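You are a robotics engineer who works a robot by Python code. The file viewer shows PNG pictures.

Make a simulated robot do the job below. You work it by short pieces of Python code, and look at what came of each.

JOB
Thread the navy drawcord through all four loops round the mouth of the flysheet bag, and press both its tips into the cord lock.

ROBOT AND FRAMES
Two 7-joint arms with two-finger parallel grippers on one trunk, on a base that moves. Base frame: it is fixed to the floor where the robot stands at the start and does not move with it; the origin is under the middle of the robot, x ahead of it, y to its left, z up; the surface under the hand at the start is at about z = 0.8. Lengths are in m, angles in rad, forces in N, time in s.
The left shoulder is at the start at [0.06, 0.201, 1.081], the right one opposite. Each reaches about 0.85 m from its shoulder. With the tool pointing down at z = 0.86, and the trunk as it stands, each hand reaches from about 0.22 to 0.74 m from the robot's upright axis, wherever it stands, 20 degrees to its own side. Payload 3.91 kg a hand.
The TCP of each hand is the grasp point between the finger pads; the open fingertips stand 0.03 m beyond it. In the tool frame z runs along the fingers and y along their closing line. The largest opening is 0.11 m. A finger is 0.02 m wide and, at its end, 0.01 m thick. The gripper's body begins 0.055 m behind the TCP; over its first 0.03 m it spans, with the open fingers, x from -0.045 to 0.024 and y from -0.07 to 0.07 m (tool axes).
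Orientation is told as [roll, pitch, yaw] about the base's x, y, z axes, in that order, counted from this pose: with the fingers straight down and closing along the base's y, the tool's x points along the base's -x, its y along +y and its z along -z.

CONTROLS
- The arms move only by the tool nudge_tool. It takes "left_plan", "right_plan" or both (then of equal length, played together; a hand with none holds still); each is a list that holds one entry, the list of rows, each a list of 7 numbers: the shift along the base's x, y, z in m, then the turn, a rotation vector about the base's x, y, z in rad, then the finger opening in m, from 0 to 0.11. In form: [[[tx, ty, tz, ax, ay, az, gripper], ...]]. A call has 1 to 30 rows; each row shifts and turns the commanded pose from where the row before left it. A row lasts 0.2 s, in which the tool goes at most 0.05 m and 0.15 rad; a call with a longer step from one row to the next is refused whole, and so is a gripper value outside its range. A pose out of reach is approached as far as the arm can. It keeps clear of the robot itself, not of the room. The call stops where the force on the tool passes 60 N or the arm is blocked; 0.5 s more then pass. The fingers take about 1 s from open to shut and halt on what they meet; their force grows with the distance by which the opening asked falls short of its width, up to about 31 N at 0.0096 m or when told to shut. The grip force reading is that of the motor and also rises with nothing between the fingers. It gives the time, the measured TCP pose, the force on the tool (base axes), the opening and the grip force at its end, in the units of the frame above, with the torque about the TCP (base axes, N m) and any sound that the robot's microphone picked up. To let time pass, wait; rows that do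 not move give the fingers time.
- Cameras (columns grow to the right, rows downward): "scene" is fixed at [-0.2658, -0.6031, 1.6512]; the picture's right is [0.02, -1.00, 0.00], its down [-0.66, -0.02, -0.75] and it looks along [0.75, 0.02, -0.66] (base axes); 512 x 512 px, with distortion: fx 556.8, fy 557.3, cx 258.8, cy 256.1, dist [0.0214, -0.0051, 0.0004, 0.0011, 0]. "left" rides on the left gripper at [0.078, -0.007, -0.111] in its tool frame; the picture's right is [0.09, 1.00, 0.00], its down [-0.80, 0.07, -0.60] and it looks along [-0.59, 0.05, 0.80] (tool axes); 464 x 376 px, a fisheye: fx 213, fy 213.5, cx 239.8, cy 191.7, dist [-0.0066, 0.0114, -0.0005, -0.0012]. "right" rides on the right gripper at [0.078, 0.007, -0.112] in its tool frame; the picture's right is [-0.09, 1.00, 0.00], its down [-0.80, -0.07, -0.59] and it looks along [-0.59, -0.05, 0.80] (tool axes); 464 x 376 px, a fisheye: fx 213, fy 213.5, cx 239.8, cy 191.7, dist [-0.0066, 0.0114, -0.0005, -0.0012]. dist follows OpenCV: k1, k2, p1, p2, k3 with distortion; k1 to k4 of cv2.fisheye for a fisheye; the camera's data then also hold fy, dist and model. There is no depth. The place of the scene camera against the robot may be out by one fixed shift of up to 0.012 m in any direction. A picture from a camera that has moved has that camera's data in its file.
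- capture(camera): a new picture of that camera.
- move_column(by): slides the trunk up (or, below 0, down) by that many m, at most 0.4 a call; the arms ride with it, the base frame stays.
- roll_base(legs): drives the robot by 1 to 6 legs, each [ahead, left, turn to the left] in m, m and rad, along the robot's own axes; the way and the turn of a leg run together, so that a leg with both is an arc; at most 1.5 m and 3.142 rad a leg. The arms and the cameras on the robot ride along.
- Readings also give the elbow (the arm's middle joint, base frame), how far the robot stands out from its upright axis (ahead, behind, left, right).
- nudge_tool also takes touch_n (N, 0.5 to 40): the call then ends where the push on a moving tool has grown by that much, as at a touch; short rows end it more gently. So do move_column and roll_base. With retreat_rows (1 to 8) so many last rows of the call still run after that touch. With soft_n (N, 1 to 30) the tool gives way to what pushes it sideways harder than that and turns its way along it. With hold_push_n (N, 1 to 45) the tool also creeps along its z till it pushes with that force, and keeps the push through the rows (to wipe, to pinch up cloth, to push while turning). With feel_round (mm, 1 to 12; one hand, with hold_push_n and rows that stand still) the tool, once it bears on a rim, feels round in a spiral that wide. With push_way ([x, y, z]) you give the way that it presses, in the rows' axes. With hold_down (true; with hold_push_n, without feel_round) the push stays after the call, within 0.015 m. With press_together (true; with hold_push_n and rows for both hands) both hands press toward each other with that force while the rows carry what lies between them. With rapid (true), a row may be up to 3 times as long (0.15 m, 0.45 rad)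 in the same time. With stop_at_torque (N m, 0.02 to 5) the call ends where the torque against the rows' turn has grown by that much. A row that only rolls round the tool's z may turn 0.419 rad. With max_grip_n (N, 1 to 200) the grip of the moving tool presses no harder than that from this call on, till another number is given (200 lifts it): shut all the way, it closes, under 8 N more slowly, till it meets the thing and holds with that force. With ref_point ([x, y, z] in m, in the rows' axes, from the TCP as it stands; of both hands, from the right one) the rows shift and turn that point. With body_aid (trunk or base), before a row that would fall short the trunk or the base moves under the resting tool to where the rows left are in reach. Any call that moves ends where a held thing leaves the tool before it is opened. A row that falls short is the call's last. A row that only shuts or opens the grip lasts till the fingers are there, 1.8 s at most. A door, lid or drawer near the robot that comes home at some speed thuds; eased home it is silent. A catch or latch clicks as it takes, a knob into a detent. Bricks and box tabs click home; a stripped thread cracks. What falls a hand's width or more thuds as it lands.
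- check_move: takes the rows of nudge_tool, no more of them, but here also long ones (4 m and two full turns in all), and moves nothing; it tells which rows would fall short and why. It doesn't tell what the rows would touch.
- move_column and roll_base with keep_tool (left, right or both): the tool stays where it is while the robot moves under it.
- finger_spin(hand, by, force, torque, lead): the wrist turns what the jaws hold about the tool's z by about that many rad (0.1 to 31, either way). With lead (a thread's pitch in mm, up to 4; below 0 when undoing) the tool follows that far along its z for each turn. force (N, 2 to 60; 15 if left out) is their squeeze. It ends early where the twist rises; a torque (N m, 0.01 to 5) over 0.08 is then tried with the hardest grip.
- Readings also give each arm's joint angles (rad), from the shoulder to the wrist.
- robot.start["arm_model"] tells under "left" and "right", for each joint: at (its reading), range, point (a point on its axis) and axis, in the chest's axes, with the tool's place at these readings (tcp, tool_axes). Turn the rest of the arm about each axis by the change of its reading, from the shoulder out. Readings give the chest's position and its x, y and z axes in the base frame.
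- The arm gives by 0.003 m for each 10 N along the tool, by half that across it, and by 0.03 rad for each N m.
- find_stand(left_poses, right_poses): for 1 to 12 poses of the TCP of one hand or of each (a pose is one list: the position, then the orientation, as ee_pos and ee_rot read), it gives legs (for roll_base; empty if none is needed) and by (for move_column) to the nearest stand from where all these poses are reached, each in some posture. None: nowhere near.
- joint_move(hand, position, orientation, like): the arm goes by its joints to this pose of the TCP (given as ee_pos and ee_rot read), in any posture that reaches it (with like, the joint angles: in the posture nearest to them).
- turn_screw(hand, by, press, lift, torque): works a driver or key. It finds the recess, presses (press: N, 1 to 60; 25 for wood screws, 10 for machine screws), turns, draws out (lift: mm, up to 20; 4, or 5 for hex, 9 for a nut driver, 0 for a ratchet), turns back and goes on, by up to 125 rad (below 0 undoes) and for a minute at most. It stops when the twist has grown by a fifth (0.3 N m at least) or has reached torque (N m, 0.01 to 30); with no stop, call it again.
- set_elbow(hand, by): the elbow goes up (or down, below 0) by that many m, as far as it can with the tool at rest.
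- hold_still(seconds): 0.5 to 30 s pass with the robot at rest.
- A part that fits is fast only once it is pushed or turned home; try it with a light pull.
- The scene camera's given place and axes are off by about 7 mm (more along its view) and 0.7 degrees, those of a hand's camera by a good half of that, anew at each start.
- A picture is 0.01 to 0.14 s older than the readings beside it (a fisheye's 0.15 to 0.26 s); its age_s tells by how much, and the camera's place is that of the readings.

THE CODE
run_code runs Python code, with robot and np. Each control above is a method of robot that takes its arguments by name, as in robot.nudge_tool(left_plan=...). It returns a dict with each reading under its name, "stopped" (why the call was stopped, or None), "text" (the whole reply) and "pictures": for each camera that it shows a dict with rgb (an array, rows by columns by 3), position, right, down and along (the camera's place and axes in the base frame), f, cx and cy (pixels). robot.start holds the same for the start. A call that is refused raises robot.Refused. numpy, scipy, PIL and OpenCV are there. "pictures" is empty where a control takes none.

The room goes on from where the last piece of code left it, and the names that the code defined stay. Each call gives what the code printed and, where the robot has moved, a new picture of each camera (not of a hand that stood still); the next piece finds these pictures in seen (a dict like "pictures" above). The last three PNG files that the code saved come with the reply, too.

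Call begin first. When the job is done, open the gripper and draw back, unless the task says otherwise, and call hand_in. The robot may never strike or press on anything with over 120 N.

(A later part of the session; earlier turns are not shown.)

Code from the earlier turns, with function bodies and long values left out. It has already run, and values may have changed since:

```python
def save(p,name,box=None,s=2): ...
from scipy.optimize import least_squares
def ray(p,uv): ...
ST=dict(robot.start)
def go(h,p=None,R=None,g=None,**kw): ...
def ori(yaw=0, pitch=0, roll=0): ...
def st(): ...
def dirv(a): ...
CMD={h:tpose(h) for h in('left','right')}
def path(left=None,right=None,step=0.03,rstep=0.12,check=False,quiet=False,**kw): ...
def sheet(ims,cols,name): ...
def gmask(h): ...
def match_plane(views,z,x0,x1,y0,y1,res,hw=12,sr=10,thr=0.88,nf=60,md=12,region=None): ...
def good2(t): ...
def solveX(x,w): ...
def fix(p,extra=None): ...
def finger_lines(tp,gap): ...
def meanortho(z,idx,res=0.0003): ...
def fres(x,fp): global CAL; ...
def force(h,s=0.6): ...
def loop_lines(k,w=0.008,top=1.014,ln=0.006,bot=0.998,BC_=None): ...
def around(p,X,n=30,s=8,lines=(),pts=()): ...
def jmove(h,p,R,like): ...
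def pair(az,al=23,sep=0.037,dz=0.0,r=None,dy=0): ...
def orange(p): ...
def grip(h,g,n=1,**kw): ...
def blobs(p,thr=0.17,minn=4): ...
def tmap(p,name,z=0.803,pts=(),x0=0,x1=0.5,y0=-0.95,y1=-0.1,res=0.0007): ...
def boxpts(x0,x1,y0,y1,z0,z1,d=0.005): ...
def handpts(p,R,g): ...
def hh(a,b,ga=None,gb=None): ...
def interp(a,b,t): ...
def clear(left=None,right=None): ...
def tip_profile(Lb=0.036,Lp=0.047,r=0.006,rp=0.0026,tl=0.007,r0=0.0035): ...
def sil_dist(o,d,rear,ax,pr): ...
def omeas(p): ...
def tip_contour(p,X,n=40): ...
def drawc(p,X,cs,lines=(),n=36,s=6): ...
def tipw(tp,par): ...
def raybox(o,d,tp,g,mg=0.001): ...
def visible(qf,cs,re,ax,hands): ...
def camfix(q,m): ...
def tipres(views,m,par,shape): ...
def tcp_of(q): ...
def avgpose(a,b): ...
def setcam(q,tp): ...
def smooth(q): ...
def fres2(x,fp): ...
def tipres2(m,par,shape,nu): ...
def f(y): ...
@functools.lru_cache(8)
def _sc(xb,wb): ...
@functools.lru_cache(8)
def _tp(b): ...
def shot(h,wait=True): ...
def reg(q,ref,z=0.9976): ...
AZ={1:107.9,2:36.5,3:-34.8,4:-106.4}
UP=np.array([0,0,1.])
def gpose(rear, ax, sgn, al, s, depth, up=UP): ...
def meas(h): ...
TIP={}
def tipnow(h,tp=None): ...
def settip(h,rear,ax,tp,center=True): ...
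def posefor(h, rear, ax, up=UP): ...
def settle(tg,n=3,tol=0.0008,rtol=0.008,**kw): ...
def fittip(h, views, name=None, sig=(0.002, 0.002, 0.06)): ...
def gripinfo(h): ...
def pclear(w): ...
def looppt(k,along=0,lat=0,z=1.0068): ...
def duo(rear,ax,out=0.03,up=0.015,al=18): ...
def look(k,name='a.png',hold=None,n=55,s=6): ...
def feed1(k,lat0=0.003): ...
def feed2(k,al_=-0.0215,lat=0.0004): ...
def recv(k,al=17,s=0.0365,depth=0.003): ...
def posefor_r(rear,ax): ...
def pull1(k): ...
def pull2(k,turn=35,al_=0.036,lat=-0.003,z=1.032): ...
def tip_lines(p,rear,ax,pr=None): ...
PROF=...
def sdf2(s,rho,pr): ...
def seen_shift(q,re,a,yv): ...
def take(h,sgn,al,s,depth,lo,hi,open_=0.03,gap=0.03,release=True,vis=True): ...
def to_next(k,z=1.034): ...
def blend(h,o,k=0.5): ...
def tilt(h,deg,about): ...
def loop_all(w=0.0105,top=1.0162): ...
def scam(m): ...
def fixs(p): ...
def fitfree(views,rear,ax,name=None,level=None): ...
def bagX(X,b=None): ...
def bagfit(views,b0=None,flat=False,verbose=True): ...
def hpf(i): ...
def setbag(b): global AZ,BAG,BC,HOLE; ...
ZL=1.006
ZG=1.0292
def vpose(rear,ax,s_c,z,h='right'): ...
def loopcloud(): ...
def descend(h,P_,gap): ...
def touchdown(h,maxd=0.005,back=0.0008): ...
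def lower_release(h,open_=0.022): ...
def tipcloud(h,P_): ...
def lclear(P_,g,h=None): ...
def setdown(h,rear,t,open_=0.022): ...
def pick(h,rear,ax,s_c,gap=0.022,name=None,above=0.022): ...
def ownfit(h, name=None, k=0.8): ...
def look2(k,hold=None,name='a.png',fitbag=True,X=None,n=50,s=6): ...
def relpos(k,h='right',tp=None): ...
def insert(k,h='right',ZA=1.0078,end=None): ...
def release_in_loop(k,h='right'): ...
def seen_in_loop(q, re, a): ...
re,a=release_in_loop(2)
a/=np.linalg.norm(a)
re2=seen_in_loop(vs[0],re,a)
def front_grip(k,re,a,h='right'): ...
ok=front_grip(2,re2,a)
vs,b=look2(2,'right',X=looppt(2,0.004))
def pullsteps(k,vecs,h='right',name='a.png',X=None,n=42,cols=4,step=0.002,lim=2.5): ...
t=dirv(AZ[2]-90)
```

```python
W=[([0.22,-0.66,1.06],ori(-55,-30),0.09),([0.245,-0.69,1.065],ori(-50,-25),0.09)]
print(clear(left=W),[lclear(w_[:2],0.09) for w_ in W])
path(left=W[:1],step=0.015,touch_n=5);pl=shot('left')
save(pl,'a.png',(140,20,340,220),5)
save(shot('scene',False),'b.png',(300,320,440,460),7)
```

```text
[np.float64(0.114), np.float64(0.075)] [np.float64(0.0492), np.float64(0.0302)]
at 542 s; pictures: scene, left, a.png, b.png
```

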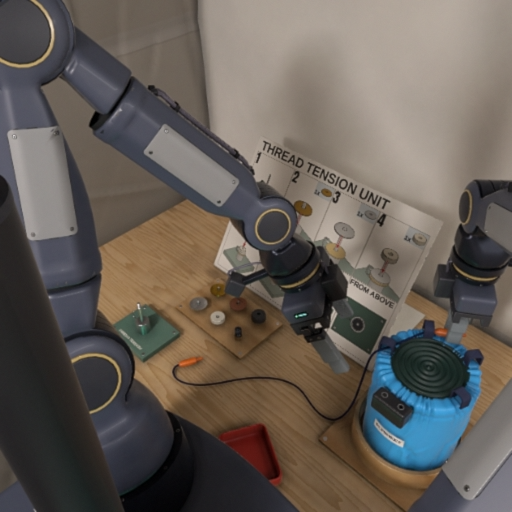

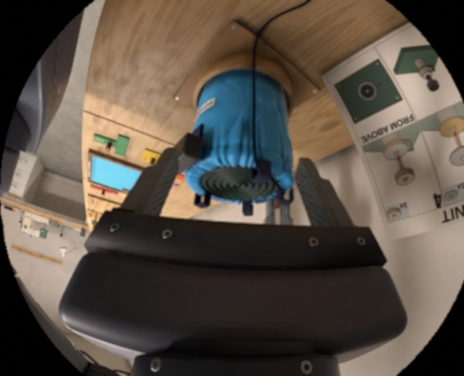

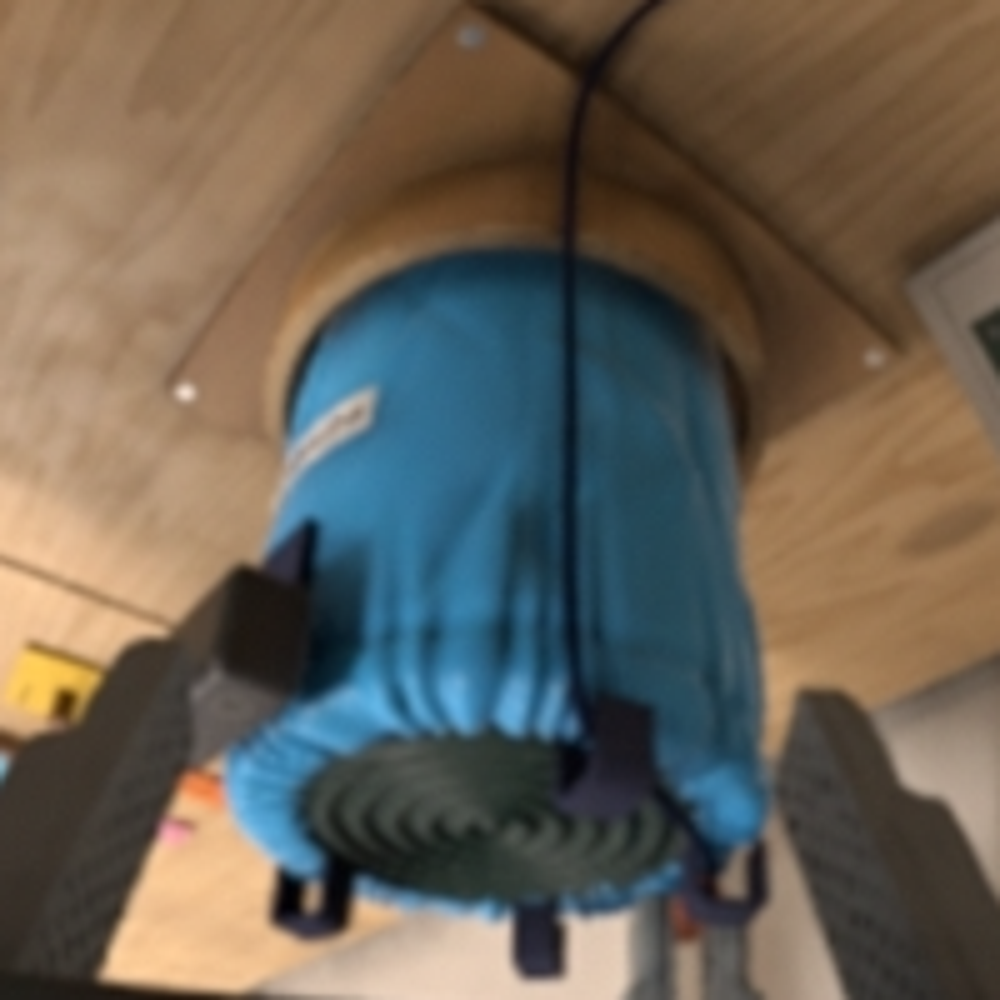

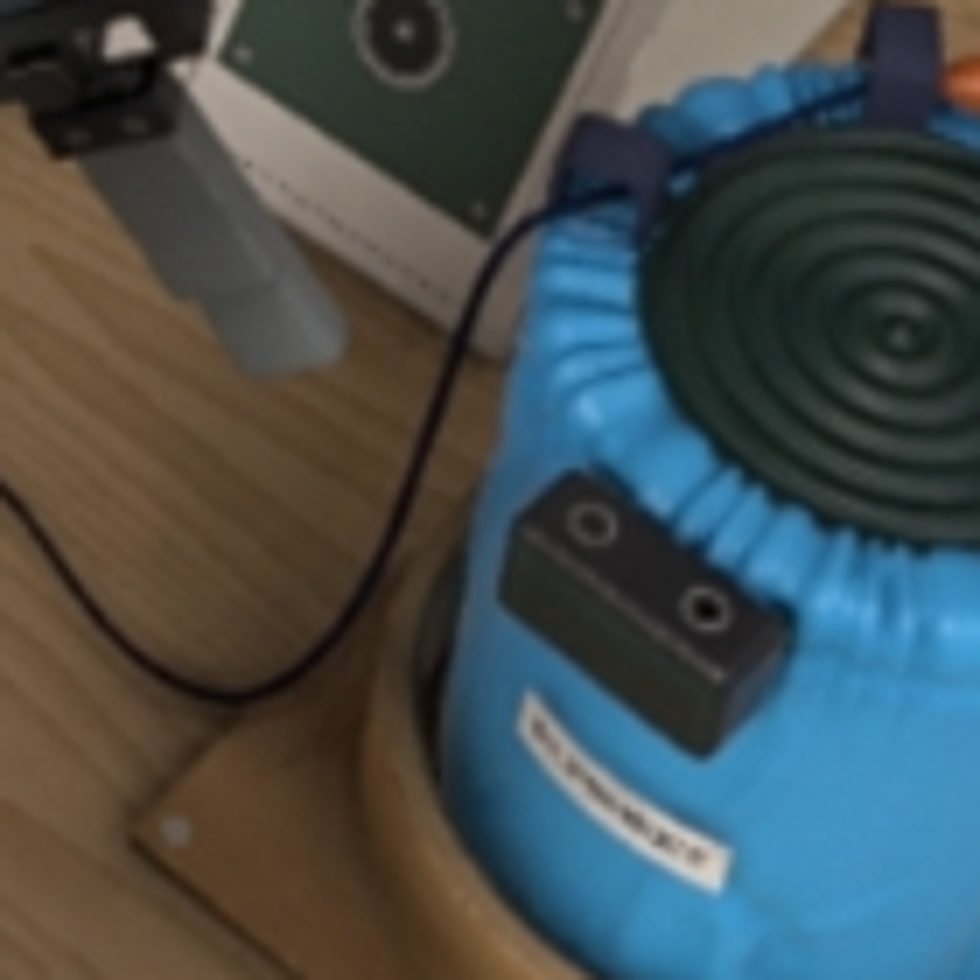

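```python
go('left',[0.245,-0.69,1.07],ori(-55,-25),step=0.01,touch_n=5,quiet=True)
pullsteps(2,[t*0.004]*4,step=0.001,n=30,X=looppt(2,-0.004))
```

```text
[ 0.0129 -0.0023  1.0073] F [0.3 0.6 0.4] 0.0111
   [ 0.0175 -0.0017  1.0081] F [-0.1  0.1 -0.8] 0.0111
   [ 0.0203 -0.0017  1.0065] F [0.2 0.3 1.6] 0.0111
   [ 0.0244 -0.001   1.0062] F [-0.9  0.1 -0.8] 0.0111
at 553 s; pictures: scene, right, left, a.png
```

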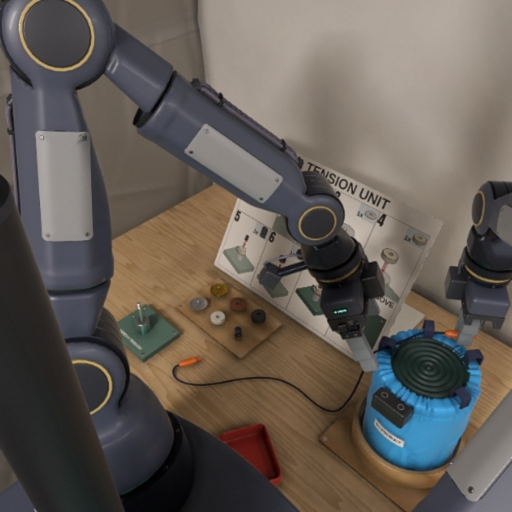

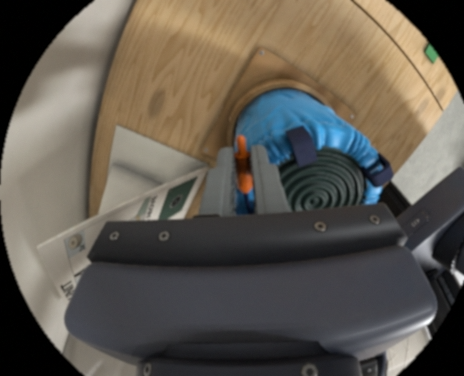

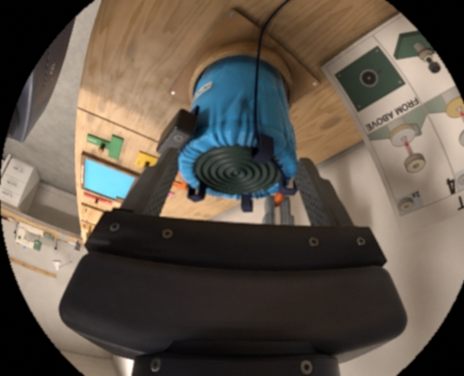

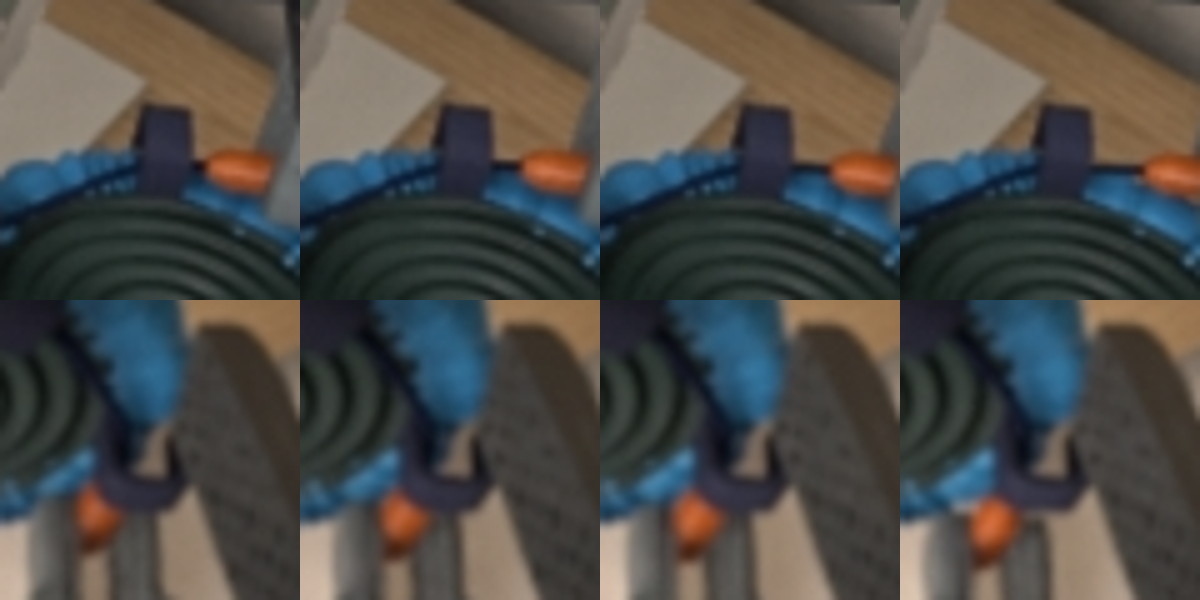

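```python
def pull_slack(k,along=0.056,z=1.03,h='right'):
    e=relpos(k,h);t=dirv(AZ[k]-90);r=go(h,CMD[h][0]+t*(along-e[0])+UP*(z-e[2]),step=0.0015,touch_n=3,quiet=True)
    print('  ',relpos(k,h).round(4),force(h));return not r['stopped']
path(left=[([0.2,-0.63,1.11],ori(-35,-35),0.09)],step=0.015)
ok=pull_slack(2)
tgt=np.array([0.322,-0.765])
if ok:
    P_=posefor('right',np.array([*tgt,1.03]),dirv(-140));print(clear(right=[P_]),lclear(vpose(np.array([*tgt,ZL]),dirv(-140),0.0024,ZG),0.022))
    ok=setdown('right',tgt,-140)
if ok:
    go('right',CMD['right'][0]+UP*0.022,step=0.005,quiet=True)
    vs,b=look2(2,None,X=np.array([*tgt,1.0]),n=70,s=4);rf,af=fitfree(vs[:1],np.array([*tgt,ZL]),dirv(-140),None,level=ZL)
```

```text
ERR left [-0.0039  0.0003  0.0003] 0.006674994400846688
   [ 0.0572 -0.0022  1.0308] [ 0.9131 -0.2372 -0.3   ]
[np.float64(0.073)] 0.0086
  loop clearance open 0.0124
  rear [ 0.3239 -0.7667  1.0083] F [ 0.061  -0.3554  0.8   ]
right gap 0.0216 grip 0.0 F [-0.7068  0.0194 -0.1   ] None
bag d mm [ 1.2 -3.4 -0. ] rot deg [-0.    0.   -2.45] n [3262]
rear [ 0.3232 -0.7674  1.006 ] yaw -140.2 pitch 0.1 pin end [ 0.2873 -0.7972  1.006 ]
at 573 s; pictures: scene, right, left, a.png
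```

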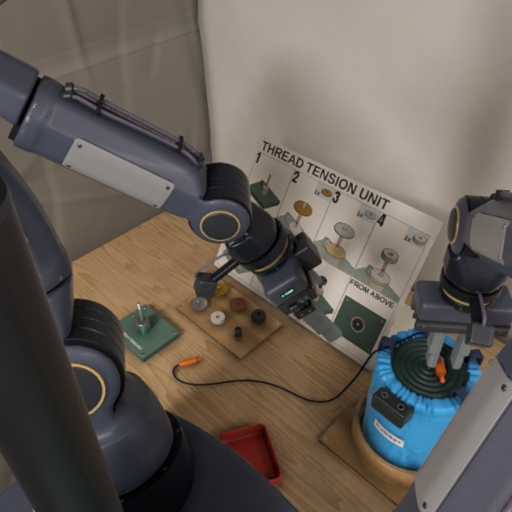

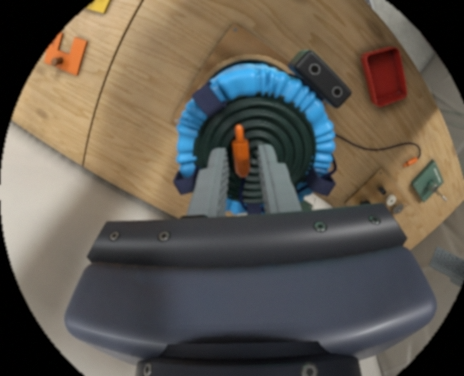

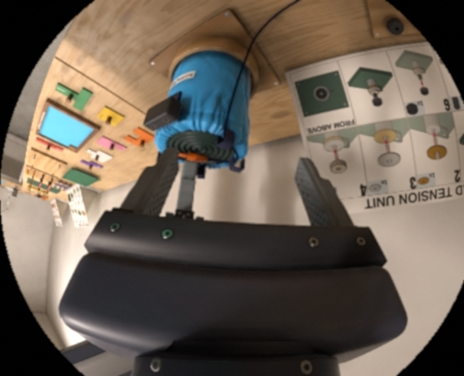

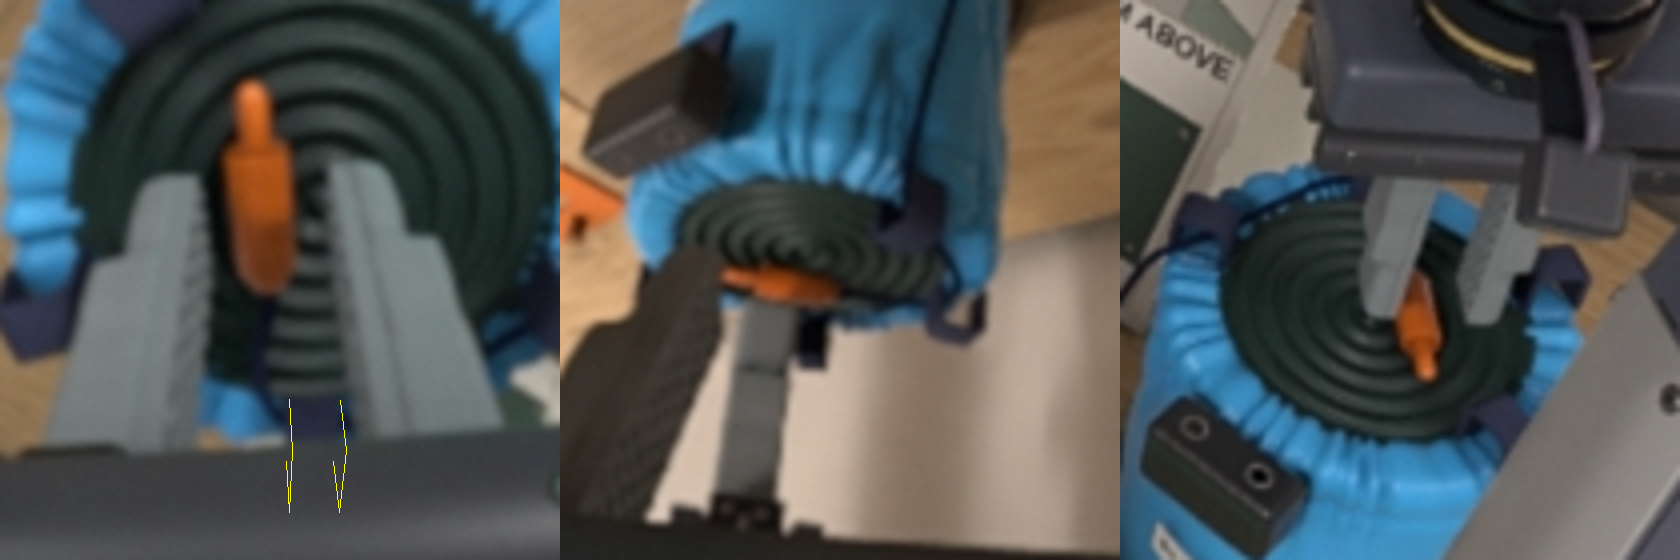

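```python
def carry_to(k,h='right'):
    t_=AZ[k]-90;go(h,CMD[h][0]+UP*0.026,step=0.004,touch_n=4,quiet=True);ownfit(h,None)
    re,a=tipnow(h);t0=np.degrees(np.arctan2(a[1],a[0]));t0=t_+((t0-t_+180)%360-180)
    W=[posefor(h,looppt(k,-0.045,-0.008,1.033),dirv((t0+t_)/2)),posefor(h,looppt(k,-0.066,0.004,1.033),dirv(t_)),posefor(h,looppt(k,-0.0585,0.0,1.03),dirv(t_))]
    cl=clear(**{h:W});pc=[pclear(w_) for w_ in W];print(cl,pc)
    if min(cl)<0.02 or min(pc)<0.02: return False
    r=path(**{h:W},step=0.004,rstep=0.06,touch_n=4,quiet=True);return not r['stopped']
ok=pick('right',rf,af,0.0026) and carry_to(3);print(ok);vs,b=look2(3,'right');st()
```

```text
loop clearance 0.0062
  settled right 2 [ 0.7 -1.1  0.6] 0.08
  settled right 2 [ 0.4 -0.   0.1] 0.21
  at [ 0.7 -0.1 -0.2] F [ 0.122  -0.7107 -0.1   ]
right gap 0.0115 grip 31.2 F [ 0.795   0.6148 -0.2   ] None
right corners (s, height above axis) mm [(np.float64(-6.7), np.float64(-7.4)), (np.float64(13.3), np.float64(-7.4))]
fit d(along,perp) mm [-0.3 -0.1] pitch,yaw deg [-0.4  0. ] other cam shift [0. 0. 0.] sd [0.3 0.5 0.8]
right corners (s, height above axis) mm [(np.float64(-6.5), np.float64(-7.3)), (np.float64(13.5), np.float64(-7.5))]
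[np.float64(0.088), np.float64(0.124), np.float64(0.131)] [np.float64(0.142), np.float64(0.12), np.float64(0.126)]
True
bag d mm [ 2.3 -1.4  0. ] rot deg [ 0.    0.   -2.36] n [5808]
left [ 0.2037 -0.6293  1.1104] [ -0.3 -34.9 -34.8] F [0.4, 0.2, -0.1] gap 0.0898 0.0 q [-0.503, -0.031, -0.089, 2.391, -0.492, 0.358, 0.147]
right [ 0.3878 -0.7612  1.0518] [ 0.2 -0.2 53.1] F [-0.1, 0.8, 0.0] gap 0.0115 31.1 q [-0.374, 0.838, 0.03, 1.321, -0.375, 1.147, -0.351]
base [-0.1486 -0.7229 -0.001 ] t 588.6 trunk [-0.585, 0.005]
at 589 s; pictures: scene, right, a.png
```

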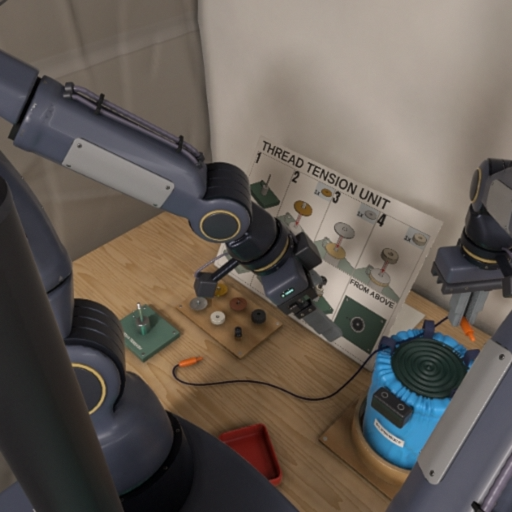

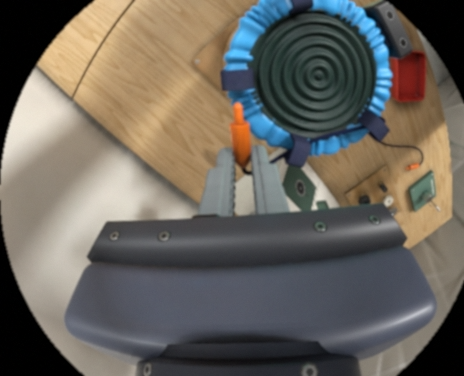

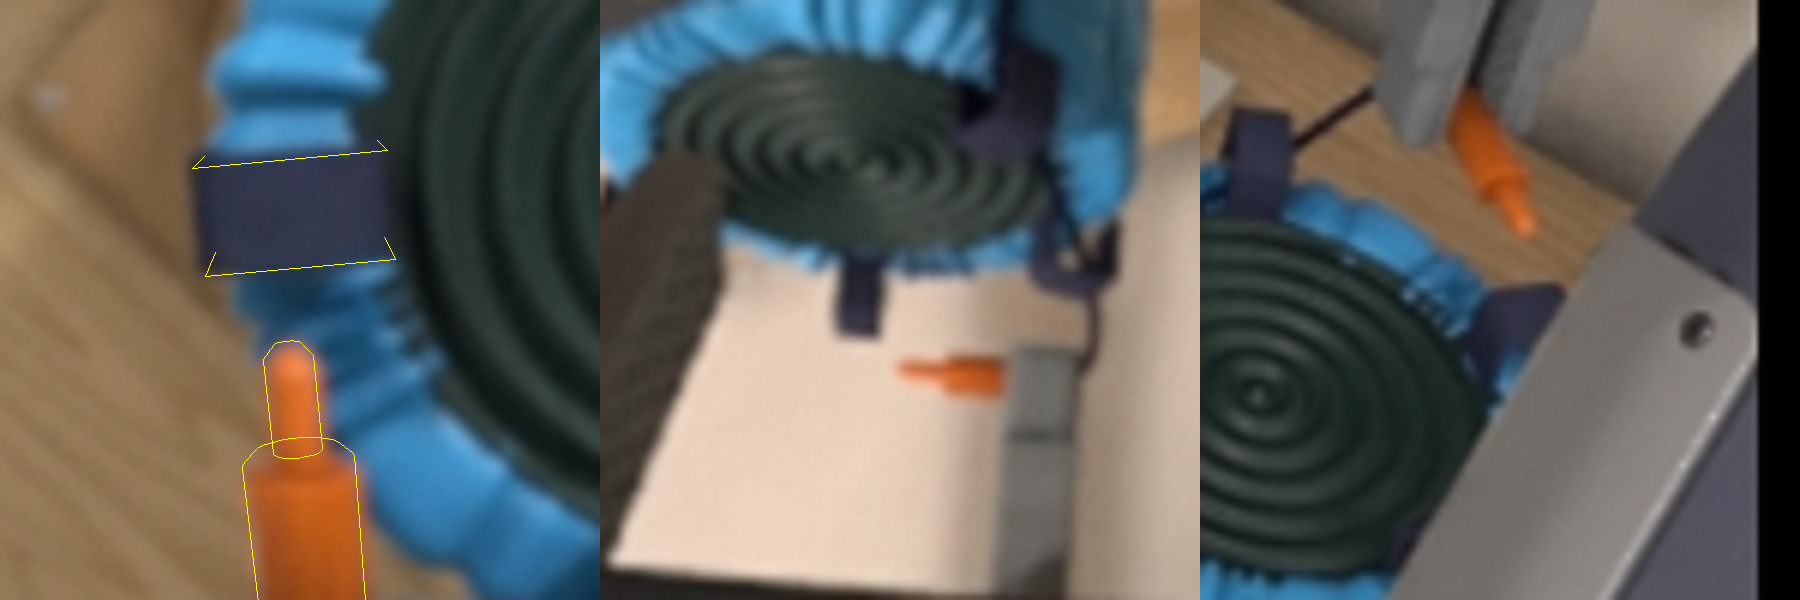

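```python
def extra_push(k,h='right',want=0.0105):
    re,a=TIP[h];front=max((np.array([sx,0,.03])-re)@a for sx in(-.01,.01));d=front-want
    if d<0.002: return True
    t=dirv(AZ[k]-90);e=relpos(k,h)
    go(h,CMD[h][0]-UP*(e[2]-ZL-0.001),step=0.001,touch_n=3,quiet=True)
    re,a=tipnow(h);re[2]=ZL;p0=meas(h)[0];grip(h,0.02,3)
    P_=vpose(re,a,want-0.01,ZG,h);go(h,CMD[h][0]+(P_[0]-p0),step=0.002,touch_n=3,quiet=True);settle({h:P_},n=2,touch_n=3)
    grip(h,0.0,2)
    if not 0.0095<ST[h+'_finger_gap']<0.0122: print('BAD GAP');return False
    settip(h,re,a,meas(h));gripinfo(h);re,a=TIP[h];front=max((np.array([sx,0,.03])-re)@a for sx in(-.01,.01))
    e=relpos(k,h);r=go(h,CMD[h][0]+t*(-(0.00625+0.002+front)-e[0])+UP*0.001,step=0.001,touch_n=3,quiet=True);print('  ',relpos(k,h).round(4));return True
setbag(np.array([.0024,-.0017,0,0,0,np.radians(-2.3)]))
ok=insert(3) and extra_push(3);print(ok);vs,b=look2(3,'right')
```

```text
BC [ 0.3033 -0.7658  0.998 ] AZ {1: np.float64(105.6), 2: np.float64(34.2), 3: np.float64(-37.1), 4: np.float64(-108.7)}
  settled right 1 [-0.6  0.1  1. ] 0.5
  settled right 3 [0.7 0.6 0.2] 0.09
  along,lat,z [-0.0336  0.0011  1.0079] F [-0.4164  0.2944  0.4   ]
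STOPPED stopped in row 8 (right hand): the force on the tool changed by as much as was asked; the commanded pose now lies on the row's line, as far along as the tool got []
  along,lat,z [-0.0269 -0.0004  1.0076] F [ 0.6991 -0.3021  0.9   ]
False
bag d mm [ 2.6 -2.1 -0. ] rot deg [-0.    0.   -2.57] n [5519]
at 601 s; pictures: scene, right, a.png
```

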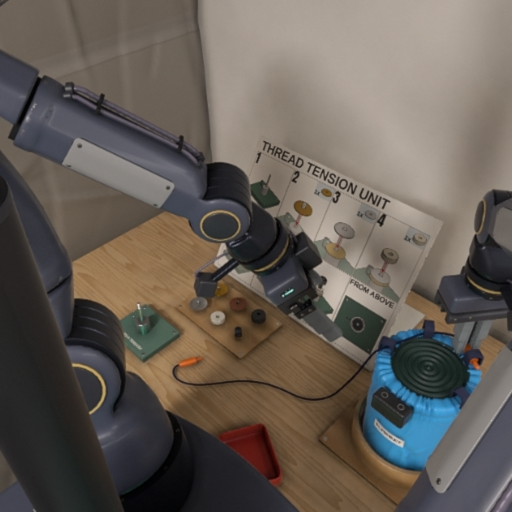

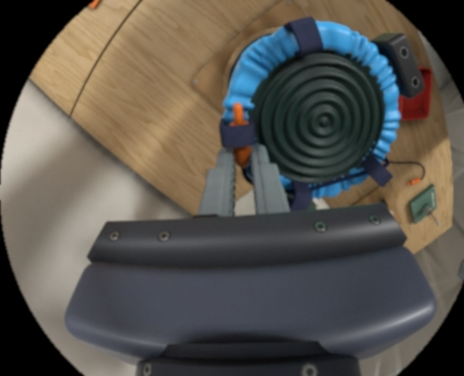

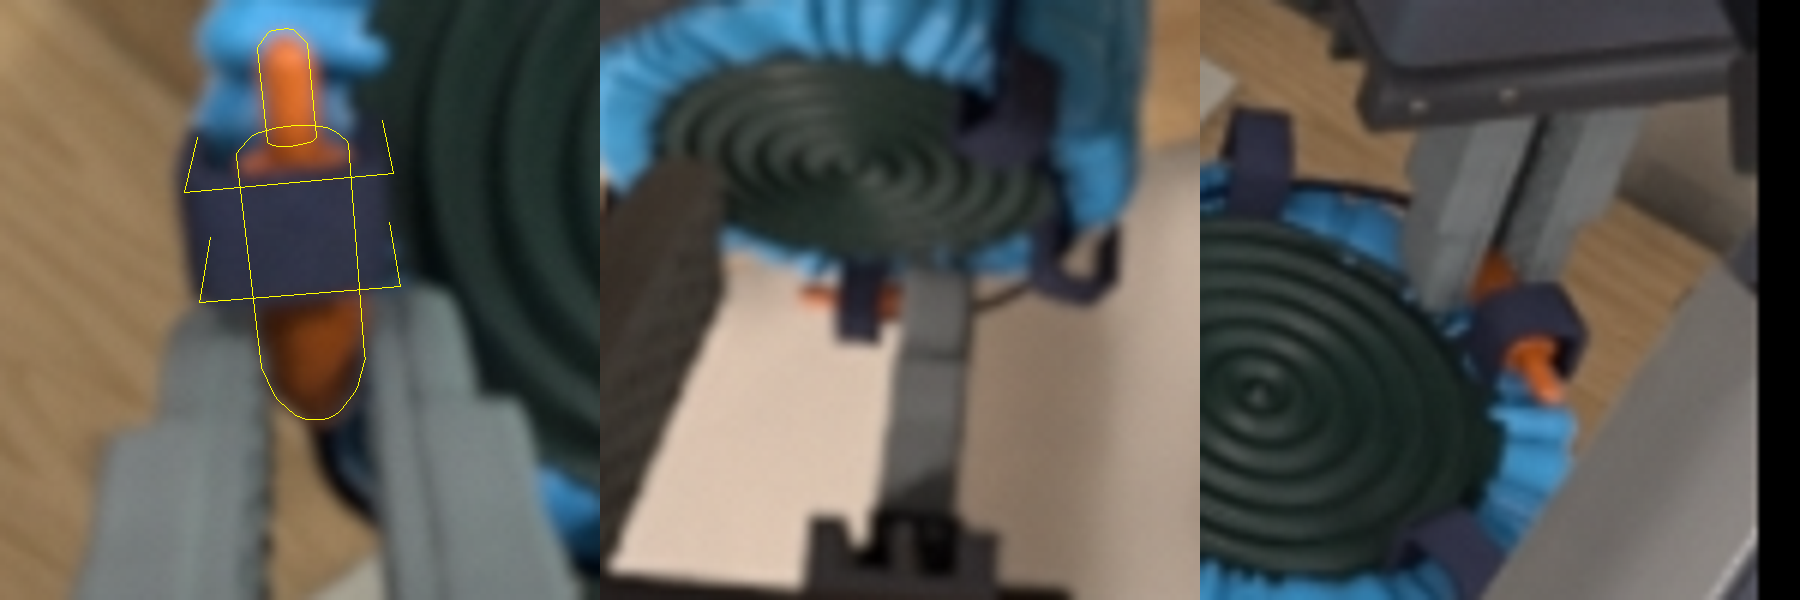

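```python
def push_to(k,along,h='right',z=1.0083,tries=3):
    t=dirv(AZ[k]-90)
    for i in range(tries):
        e=relpos(k,h);r=go(h,CMD[h][0]+t*(along-e[0])-dirv(AZ[k])*e[1]*0.5+UP*(z-e[2])*0.8,step=0.0015,touch_n=3.5,quiet=True);F=force(h)
        print('  along,lat,z',relpos(k,h).round(4),'F',F.round(1))
        if not r['stopped']: return True
        if np.linalg.norm(F)>2.2: return False
    return False
ok=push_to(3,-0.0215) and extra_push(3);print(ok)
if ok:
    re,a=release_in_loop(3);re[2]=ZL;a=a*[1,1,0];a/=np.linalg.norm(a)
    vs,b=look2(3,None,X=looppt(3,0.004));re2=seen_in_loop(vs[0],re,a)
    print('shoulder along',(re2+a*.0348-looppt(3))@dirv(AZ[3]-90))
```

```text
along,lat,z [-0.0204 -0.001   1.0077] F [0.9 0.  0.3]
right gap 0.0204 grip 0.0 F [-0.428  -0.1297  0.1   ] None
  settled right 1 [ 0.5 -0.4 -0.4] 0.12
right gap 0.0108 grip 30.9 F [-0.1985  0.5006  0.1   ] None
right corners (s, height above axis) mm [(np.float64(-9.4), np.float64(-7.0)), (np.float64(10.6), np.float64(-7.0))]
   [-0.0193  0.0013  1.0074]
True
   [-0.0175  0.0002  1.0063] [-0.0416  1.0622  0.2   ]
right gap 0.0198 grip 0.0 F [-1.4824  0.1114 -0.1   ] None
bag d mm [ 1.8 -2.7  0. ] rot deg [ 0.    0.   -2.61] n [5356]
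  seen shift [-0.6 -0.5  0.3] 31
shoulder along 0.016719558665404022
at 615 s; pictures: scene, right, a.png
```

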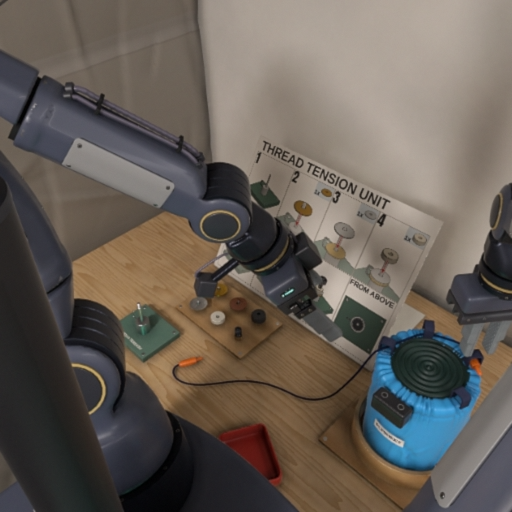

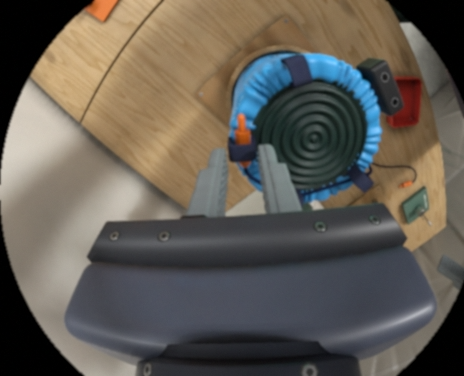

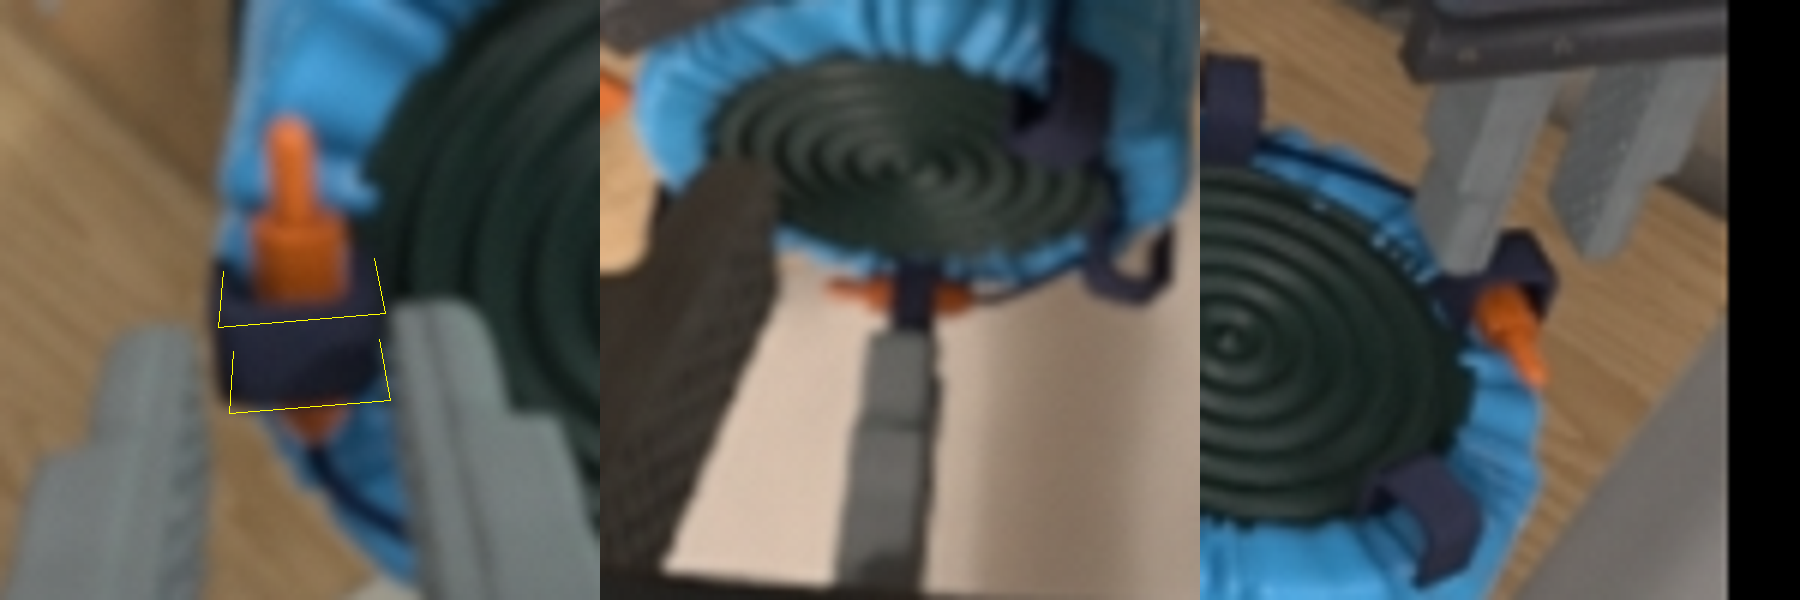

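```python
setbag(np.array([.0021,-.0023,0,0,0,np.radians(-2.55)]))
ok=front_grip(3,re2,a);print(ok)
if ok:
    t=dirv(AZ[3]-90);ok=pullsteps(3,[t*0.008+UP*0.0015]+[t*0.008]*3,step=0.001,n=36,X=looppt(3,0.0))
```

```text
BC [ 0.303  -0.7664  0.998 ] AZ {1: np.float64(105.4), 2: np.float64(34.0), 3: np.float64(-37.3), 4: np.float64(-109.0)}
  loop clearance 0.002
  settled right 2 [0.9 0.  0. ] 0.24
  settled right 1 [-0.4 -0.1  0.4] 0.4
  at [-0.2 -0.7 -0.2] F [ 0.5539 -0.4396 -0.4   ]
right gap 0.0109 grip 31.1 F [ 0.6381  0.0533 -0.1   ] None
right corners (s, height above axis) mm [(np.float64(27.3), np.float64(-6.6)), (np.float64(47.3), np.float64(-6.6))]
   [-0.0078 -0.0001  1.0057] [-0.5655  0.0155 -0.3   ] 0.0109
right gap 0.0263 grip 0.0 F [-0.4967 -0.0571 -0.5   ] None
  seen shift [-0.4 -0.   0.4] 34
  settled right 2 [ 0.2 -1.   0.9] 0.36
right gap 0.0109 grip 31.0 F [-0.0116 -0.4241  0.1   ] None
right corners (s, height above axis) mm [(np.float64(18.2), np.float64(-6.6)), (np.float64(38.2), np.float64(-6.7))]
True
   [-0.0009 -0.0003  1.0073] F [-0.6 -0.3 -1.2] 0.0109
   [ 0.0054 -0.0008  1.0069] F [ 0.4  2.9 -1.6] 0.0109
at 637 s; pictures: scene, right, a.png
```

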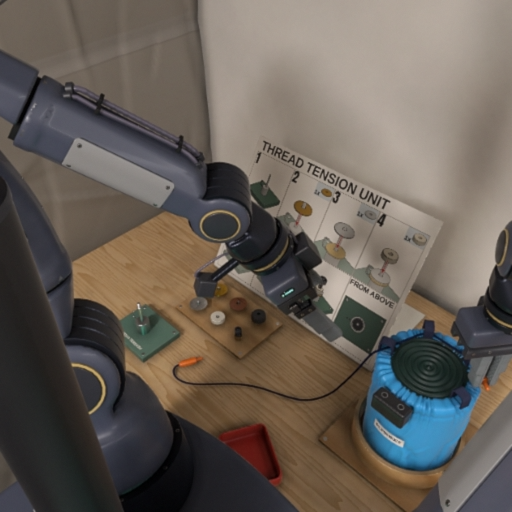

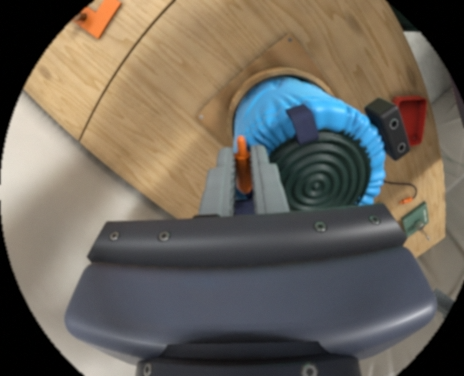

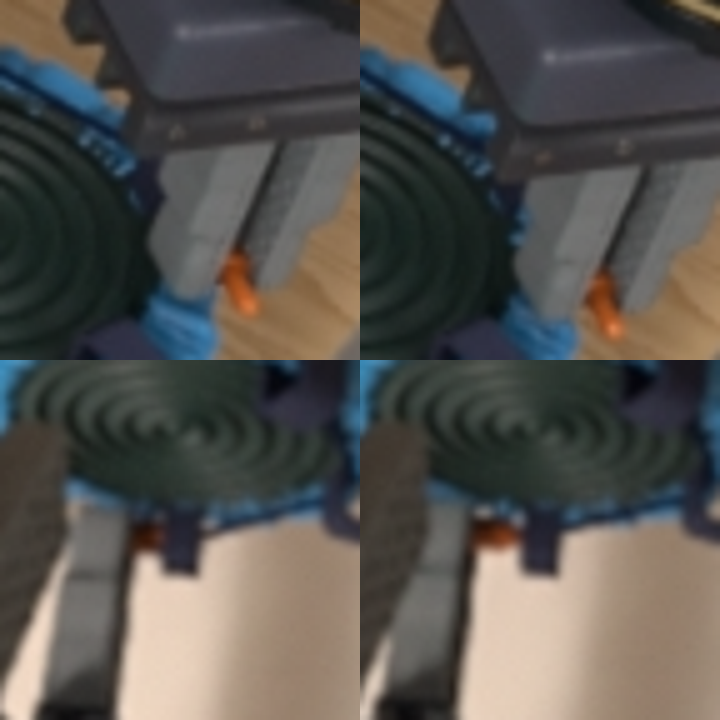

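```python
pl=shot('left',False);a1=around(pl,looppt(3,-0.005),26,14,loop_lines(3,0.0105,1.0165,0.00625))
go('right',CMD['right'][0]-t*0.003,step=0.001,quiet=True);print(relpos(3),force('right',1.0))
pl=shot('left',False);a2=around(pl,looppt(3,-0.005),26,14);sheet([a1,a2],2,'a.png')
```

```text
[ 0.0046 -0.001   1.0066] [ 0.3176  1.2646 -0.1   ]
at 639 s; pictures: scene, a.png
```

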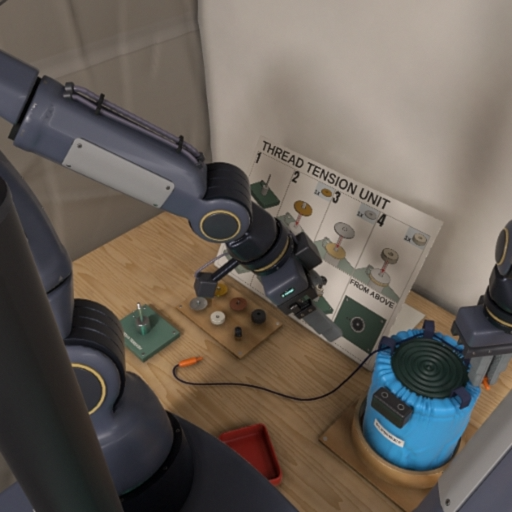

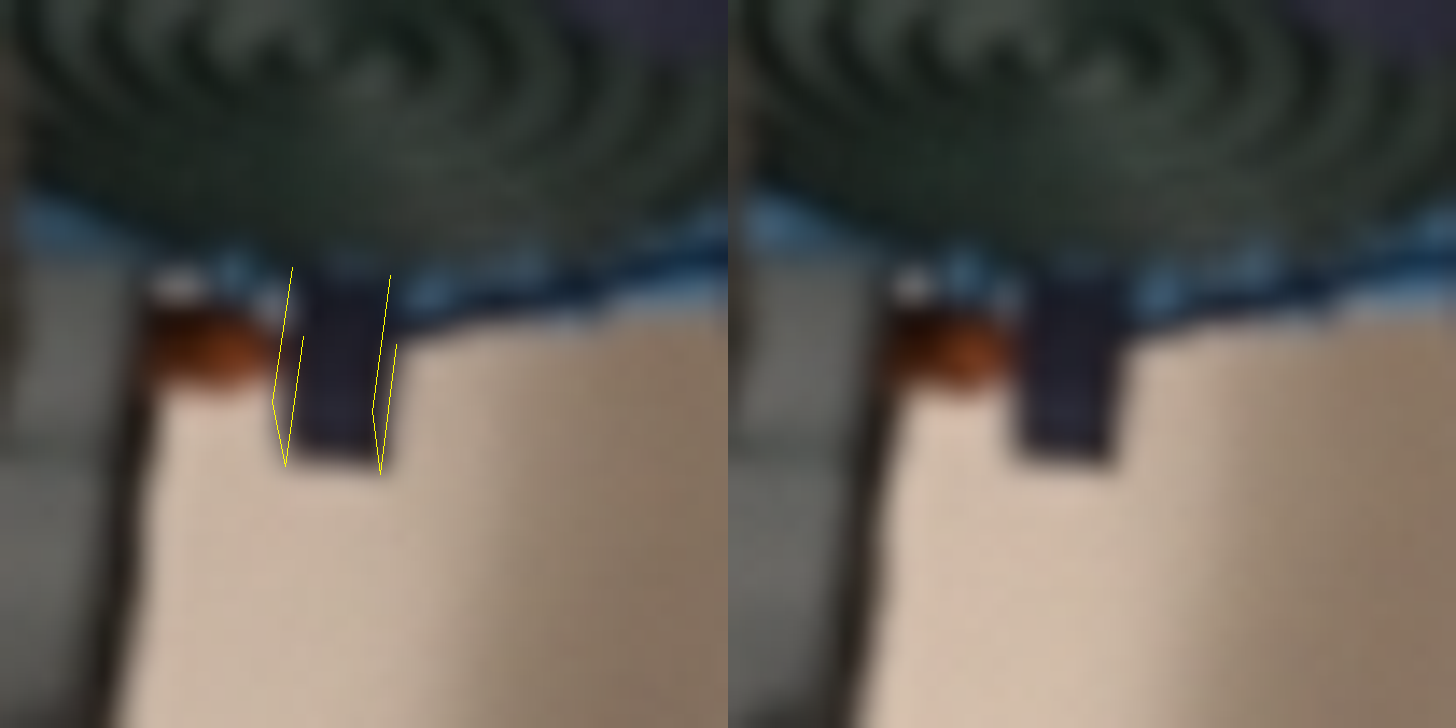

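```python
def move_rel(k,along,lat,z,h='right',step=0.001,touch=3.0):
    e=relpos(k,h);r=go(h,CMD[h][0]+dirv(AZ[k]-90)*(along-e[0])+dirv(AZ[k])*(lat-e[1])+UP*(z-e[2]),step=step,touch_n=touch,quiet=True)
    F=force(h,1.0);print('  ',relpos(k,h).round(4),'F along,out,up',np.array([F@dirv(AZ[k]-90),F@dirv(AZ[k]),F[2]]).round(1));return (not r['stopped']) and np.linalg.norm(F)<2.2
ims=[]
for w_ in[(0.0,0.0,1.0075),(0.001,0.0025,1.008),(0.004,0.0045,1.008),(0.008,0.008,1.008),(0.013,0.010,1.008),(0.02,0.01,1.008)]:
    ok=move_rel(3,*w_);ims.append(around(shot('left',False),looppt(3,-0.003),26,8))
    if not ok: break
print(ok);sheet(ims,3,'a.png')
```

```text
[-0.0004  0.0014  1.0081] F along,out,up [ 0.3 -0.1  0.3]
   [0.0019 0.0031 1.0079] F along,out,up [-0.6 -0.2 -0.4]
   [0.0037 0.0036 1.0084] F along,out,up [-1.4  0.4 -0.1]
   [0.0081 0.0072 1.0075] F along,out,up [-0.8  0.8 -0.3]
   [0.0131 0.0097 1.0084] F along,out,up [-0.8 -0.3 -0.3]
   [0.0195 0.0102 1.0076] F along,out,up [-0.4  0.2 -0.5]
True
at 653 s; pictures: scene, right, a.png
```

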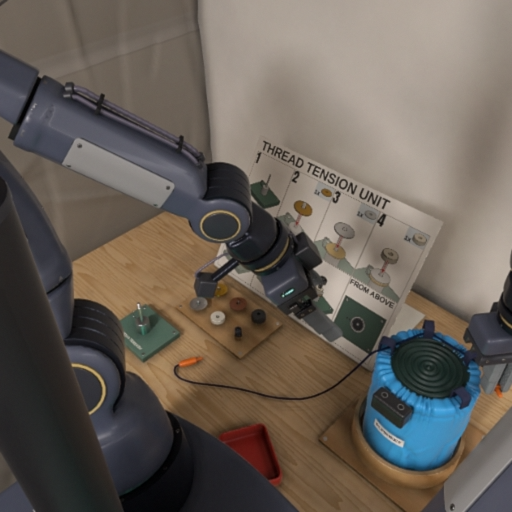

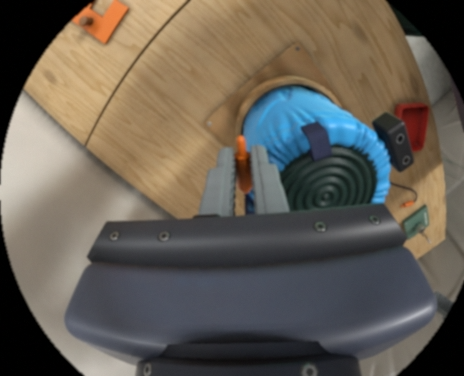

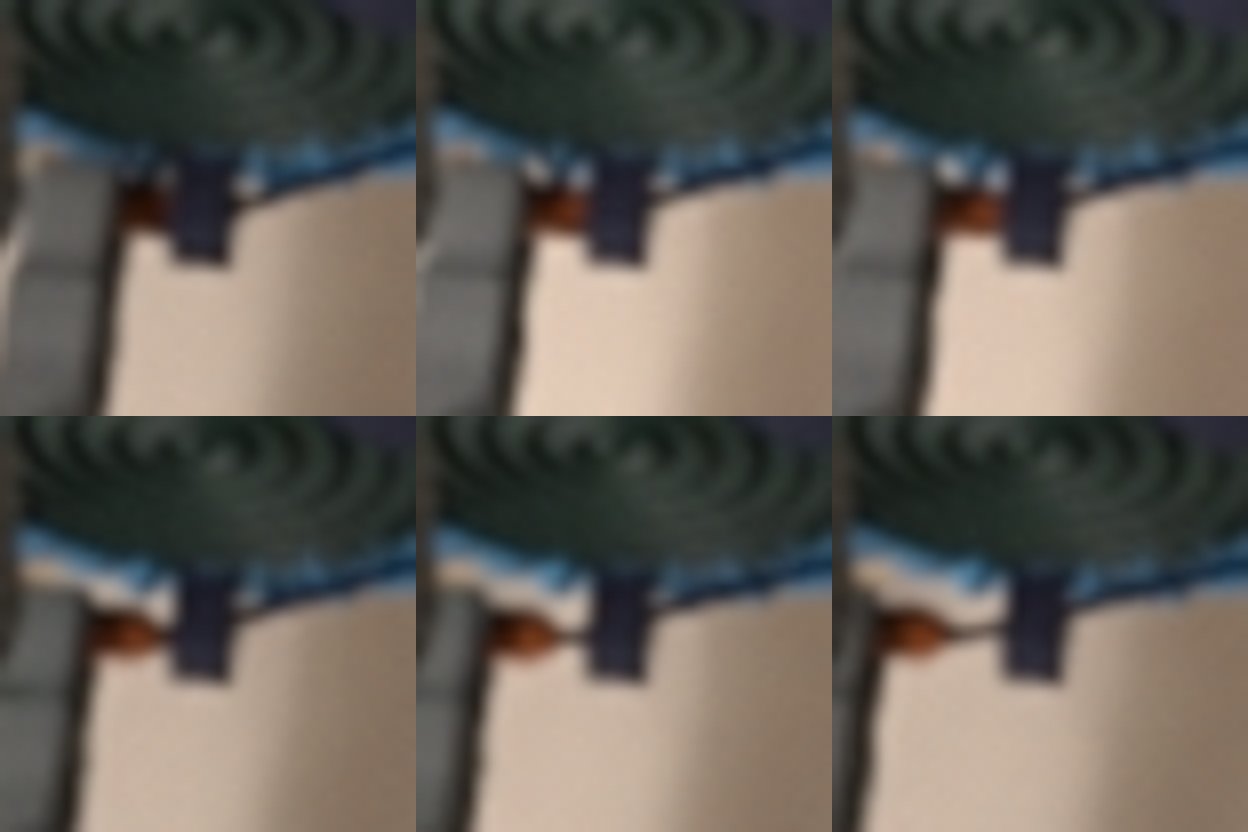

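```python
ok=move_rel(3,0.038,0.014,1.014,step=0.0015,touch=3.5) and move_rel(3,0.056,0.014,1.03,step=0.0015,touch=3.5)
tgt=np.array([0.310,-0.783])
if ok:
    P_=posefor('right',np.array([*tgt,1.03]),dirv(149));cl=clear(right=[P_]);print(cl,lclear(vpose(np.array([*tgt,ZL]),dirv(149),0.0014,ZG),0.022))
    if min(cl)<0.04: path(left=[([0.19,-0.60,1.11],ori(-40,-35),0.09)],step=0.015)
    ok=setdown('right',tgt,149)
if ok:
    go('right',CMD['right'][0]+UP*0.022,step=0.005,quiet=True)
    vs,b=look2(3,None,X=np.array([*tgt,1.0]),n=70,s=4);rf,af=fitfree(vs[:1],np.array([*tgt,ZL]),dirv(149),None,level=ZL)
```

```text
[0.0393 0.0155 1.0152] F along,out,up [-0.9  1.4 -0.3]
   [0.0551 0.0129 1.0292] F along,out,up [-0.7  0.3 -1. ]
[np.float64(0.041)] 0.0095
  loop clearance open 0.0136
  rear [ 0.3094 -0.7838  1.0068] F [ 0.5655 -0.0155 -0.7   ]
right gap 0.0219 grip 0.1 F [ 0.3515 -0.0804  0.8   ] None
bag d mm [ 1.4 -1.7  0. ] rot deg [-0.   -0.   -2.25] n [3153]
rear [ 0.3097 -0.7832  1.006 ] yaw 150.1 pitch 0.0 pin end [ 0.2693 -0.76    1.006 ]
at 674 s; pictures: scene, right, a.png
```

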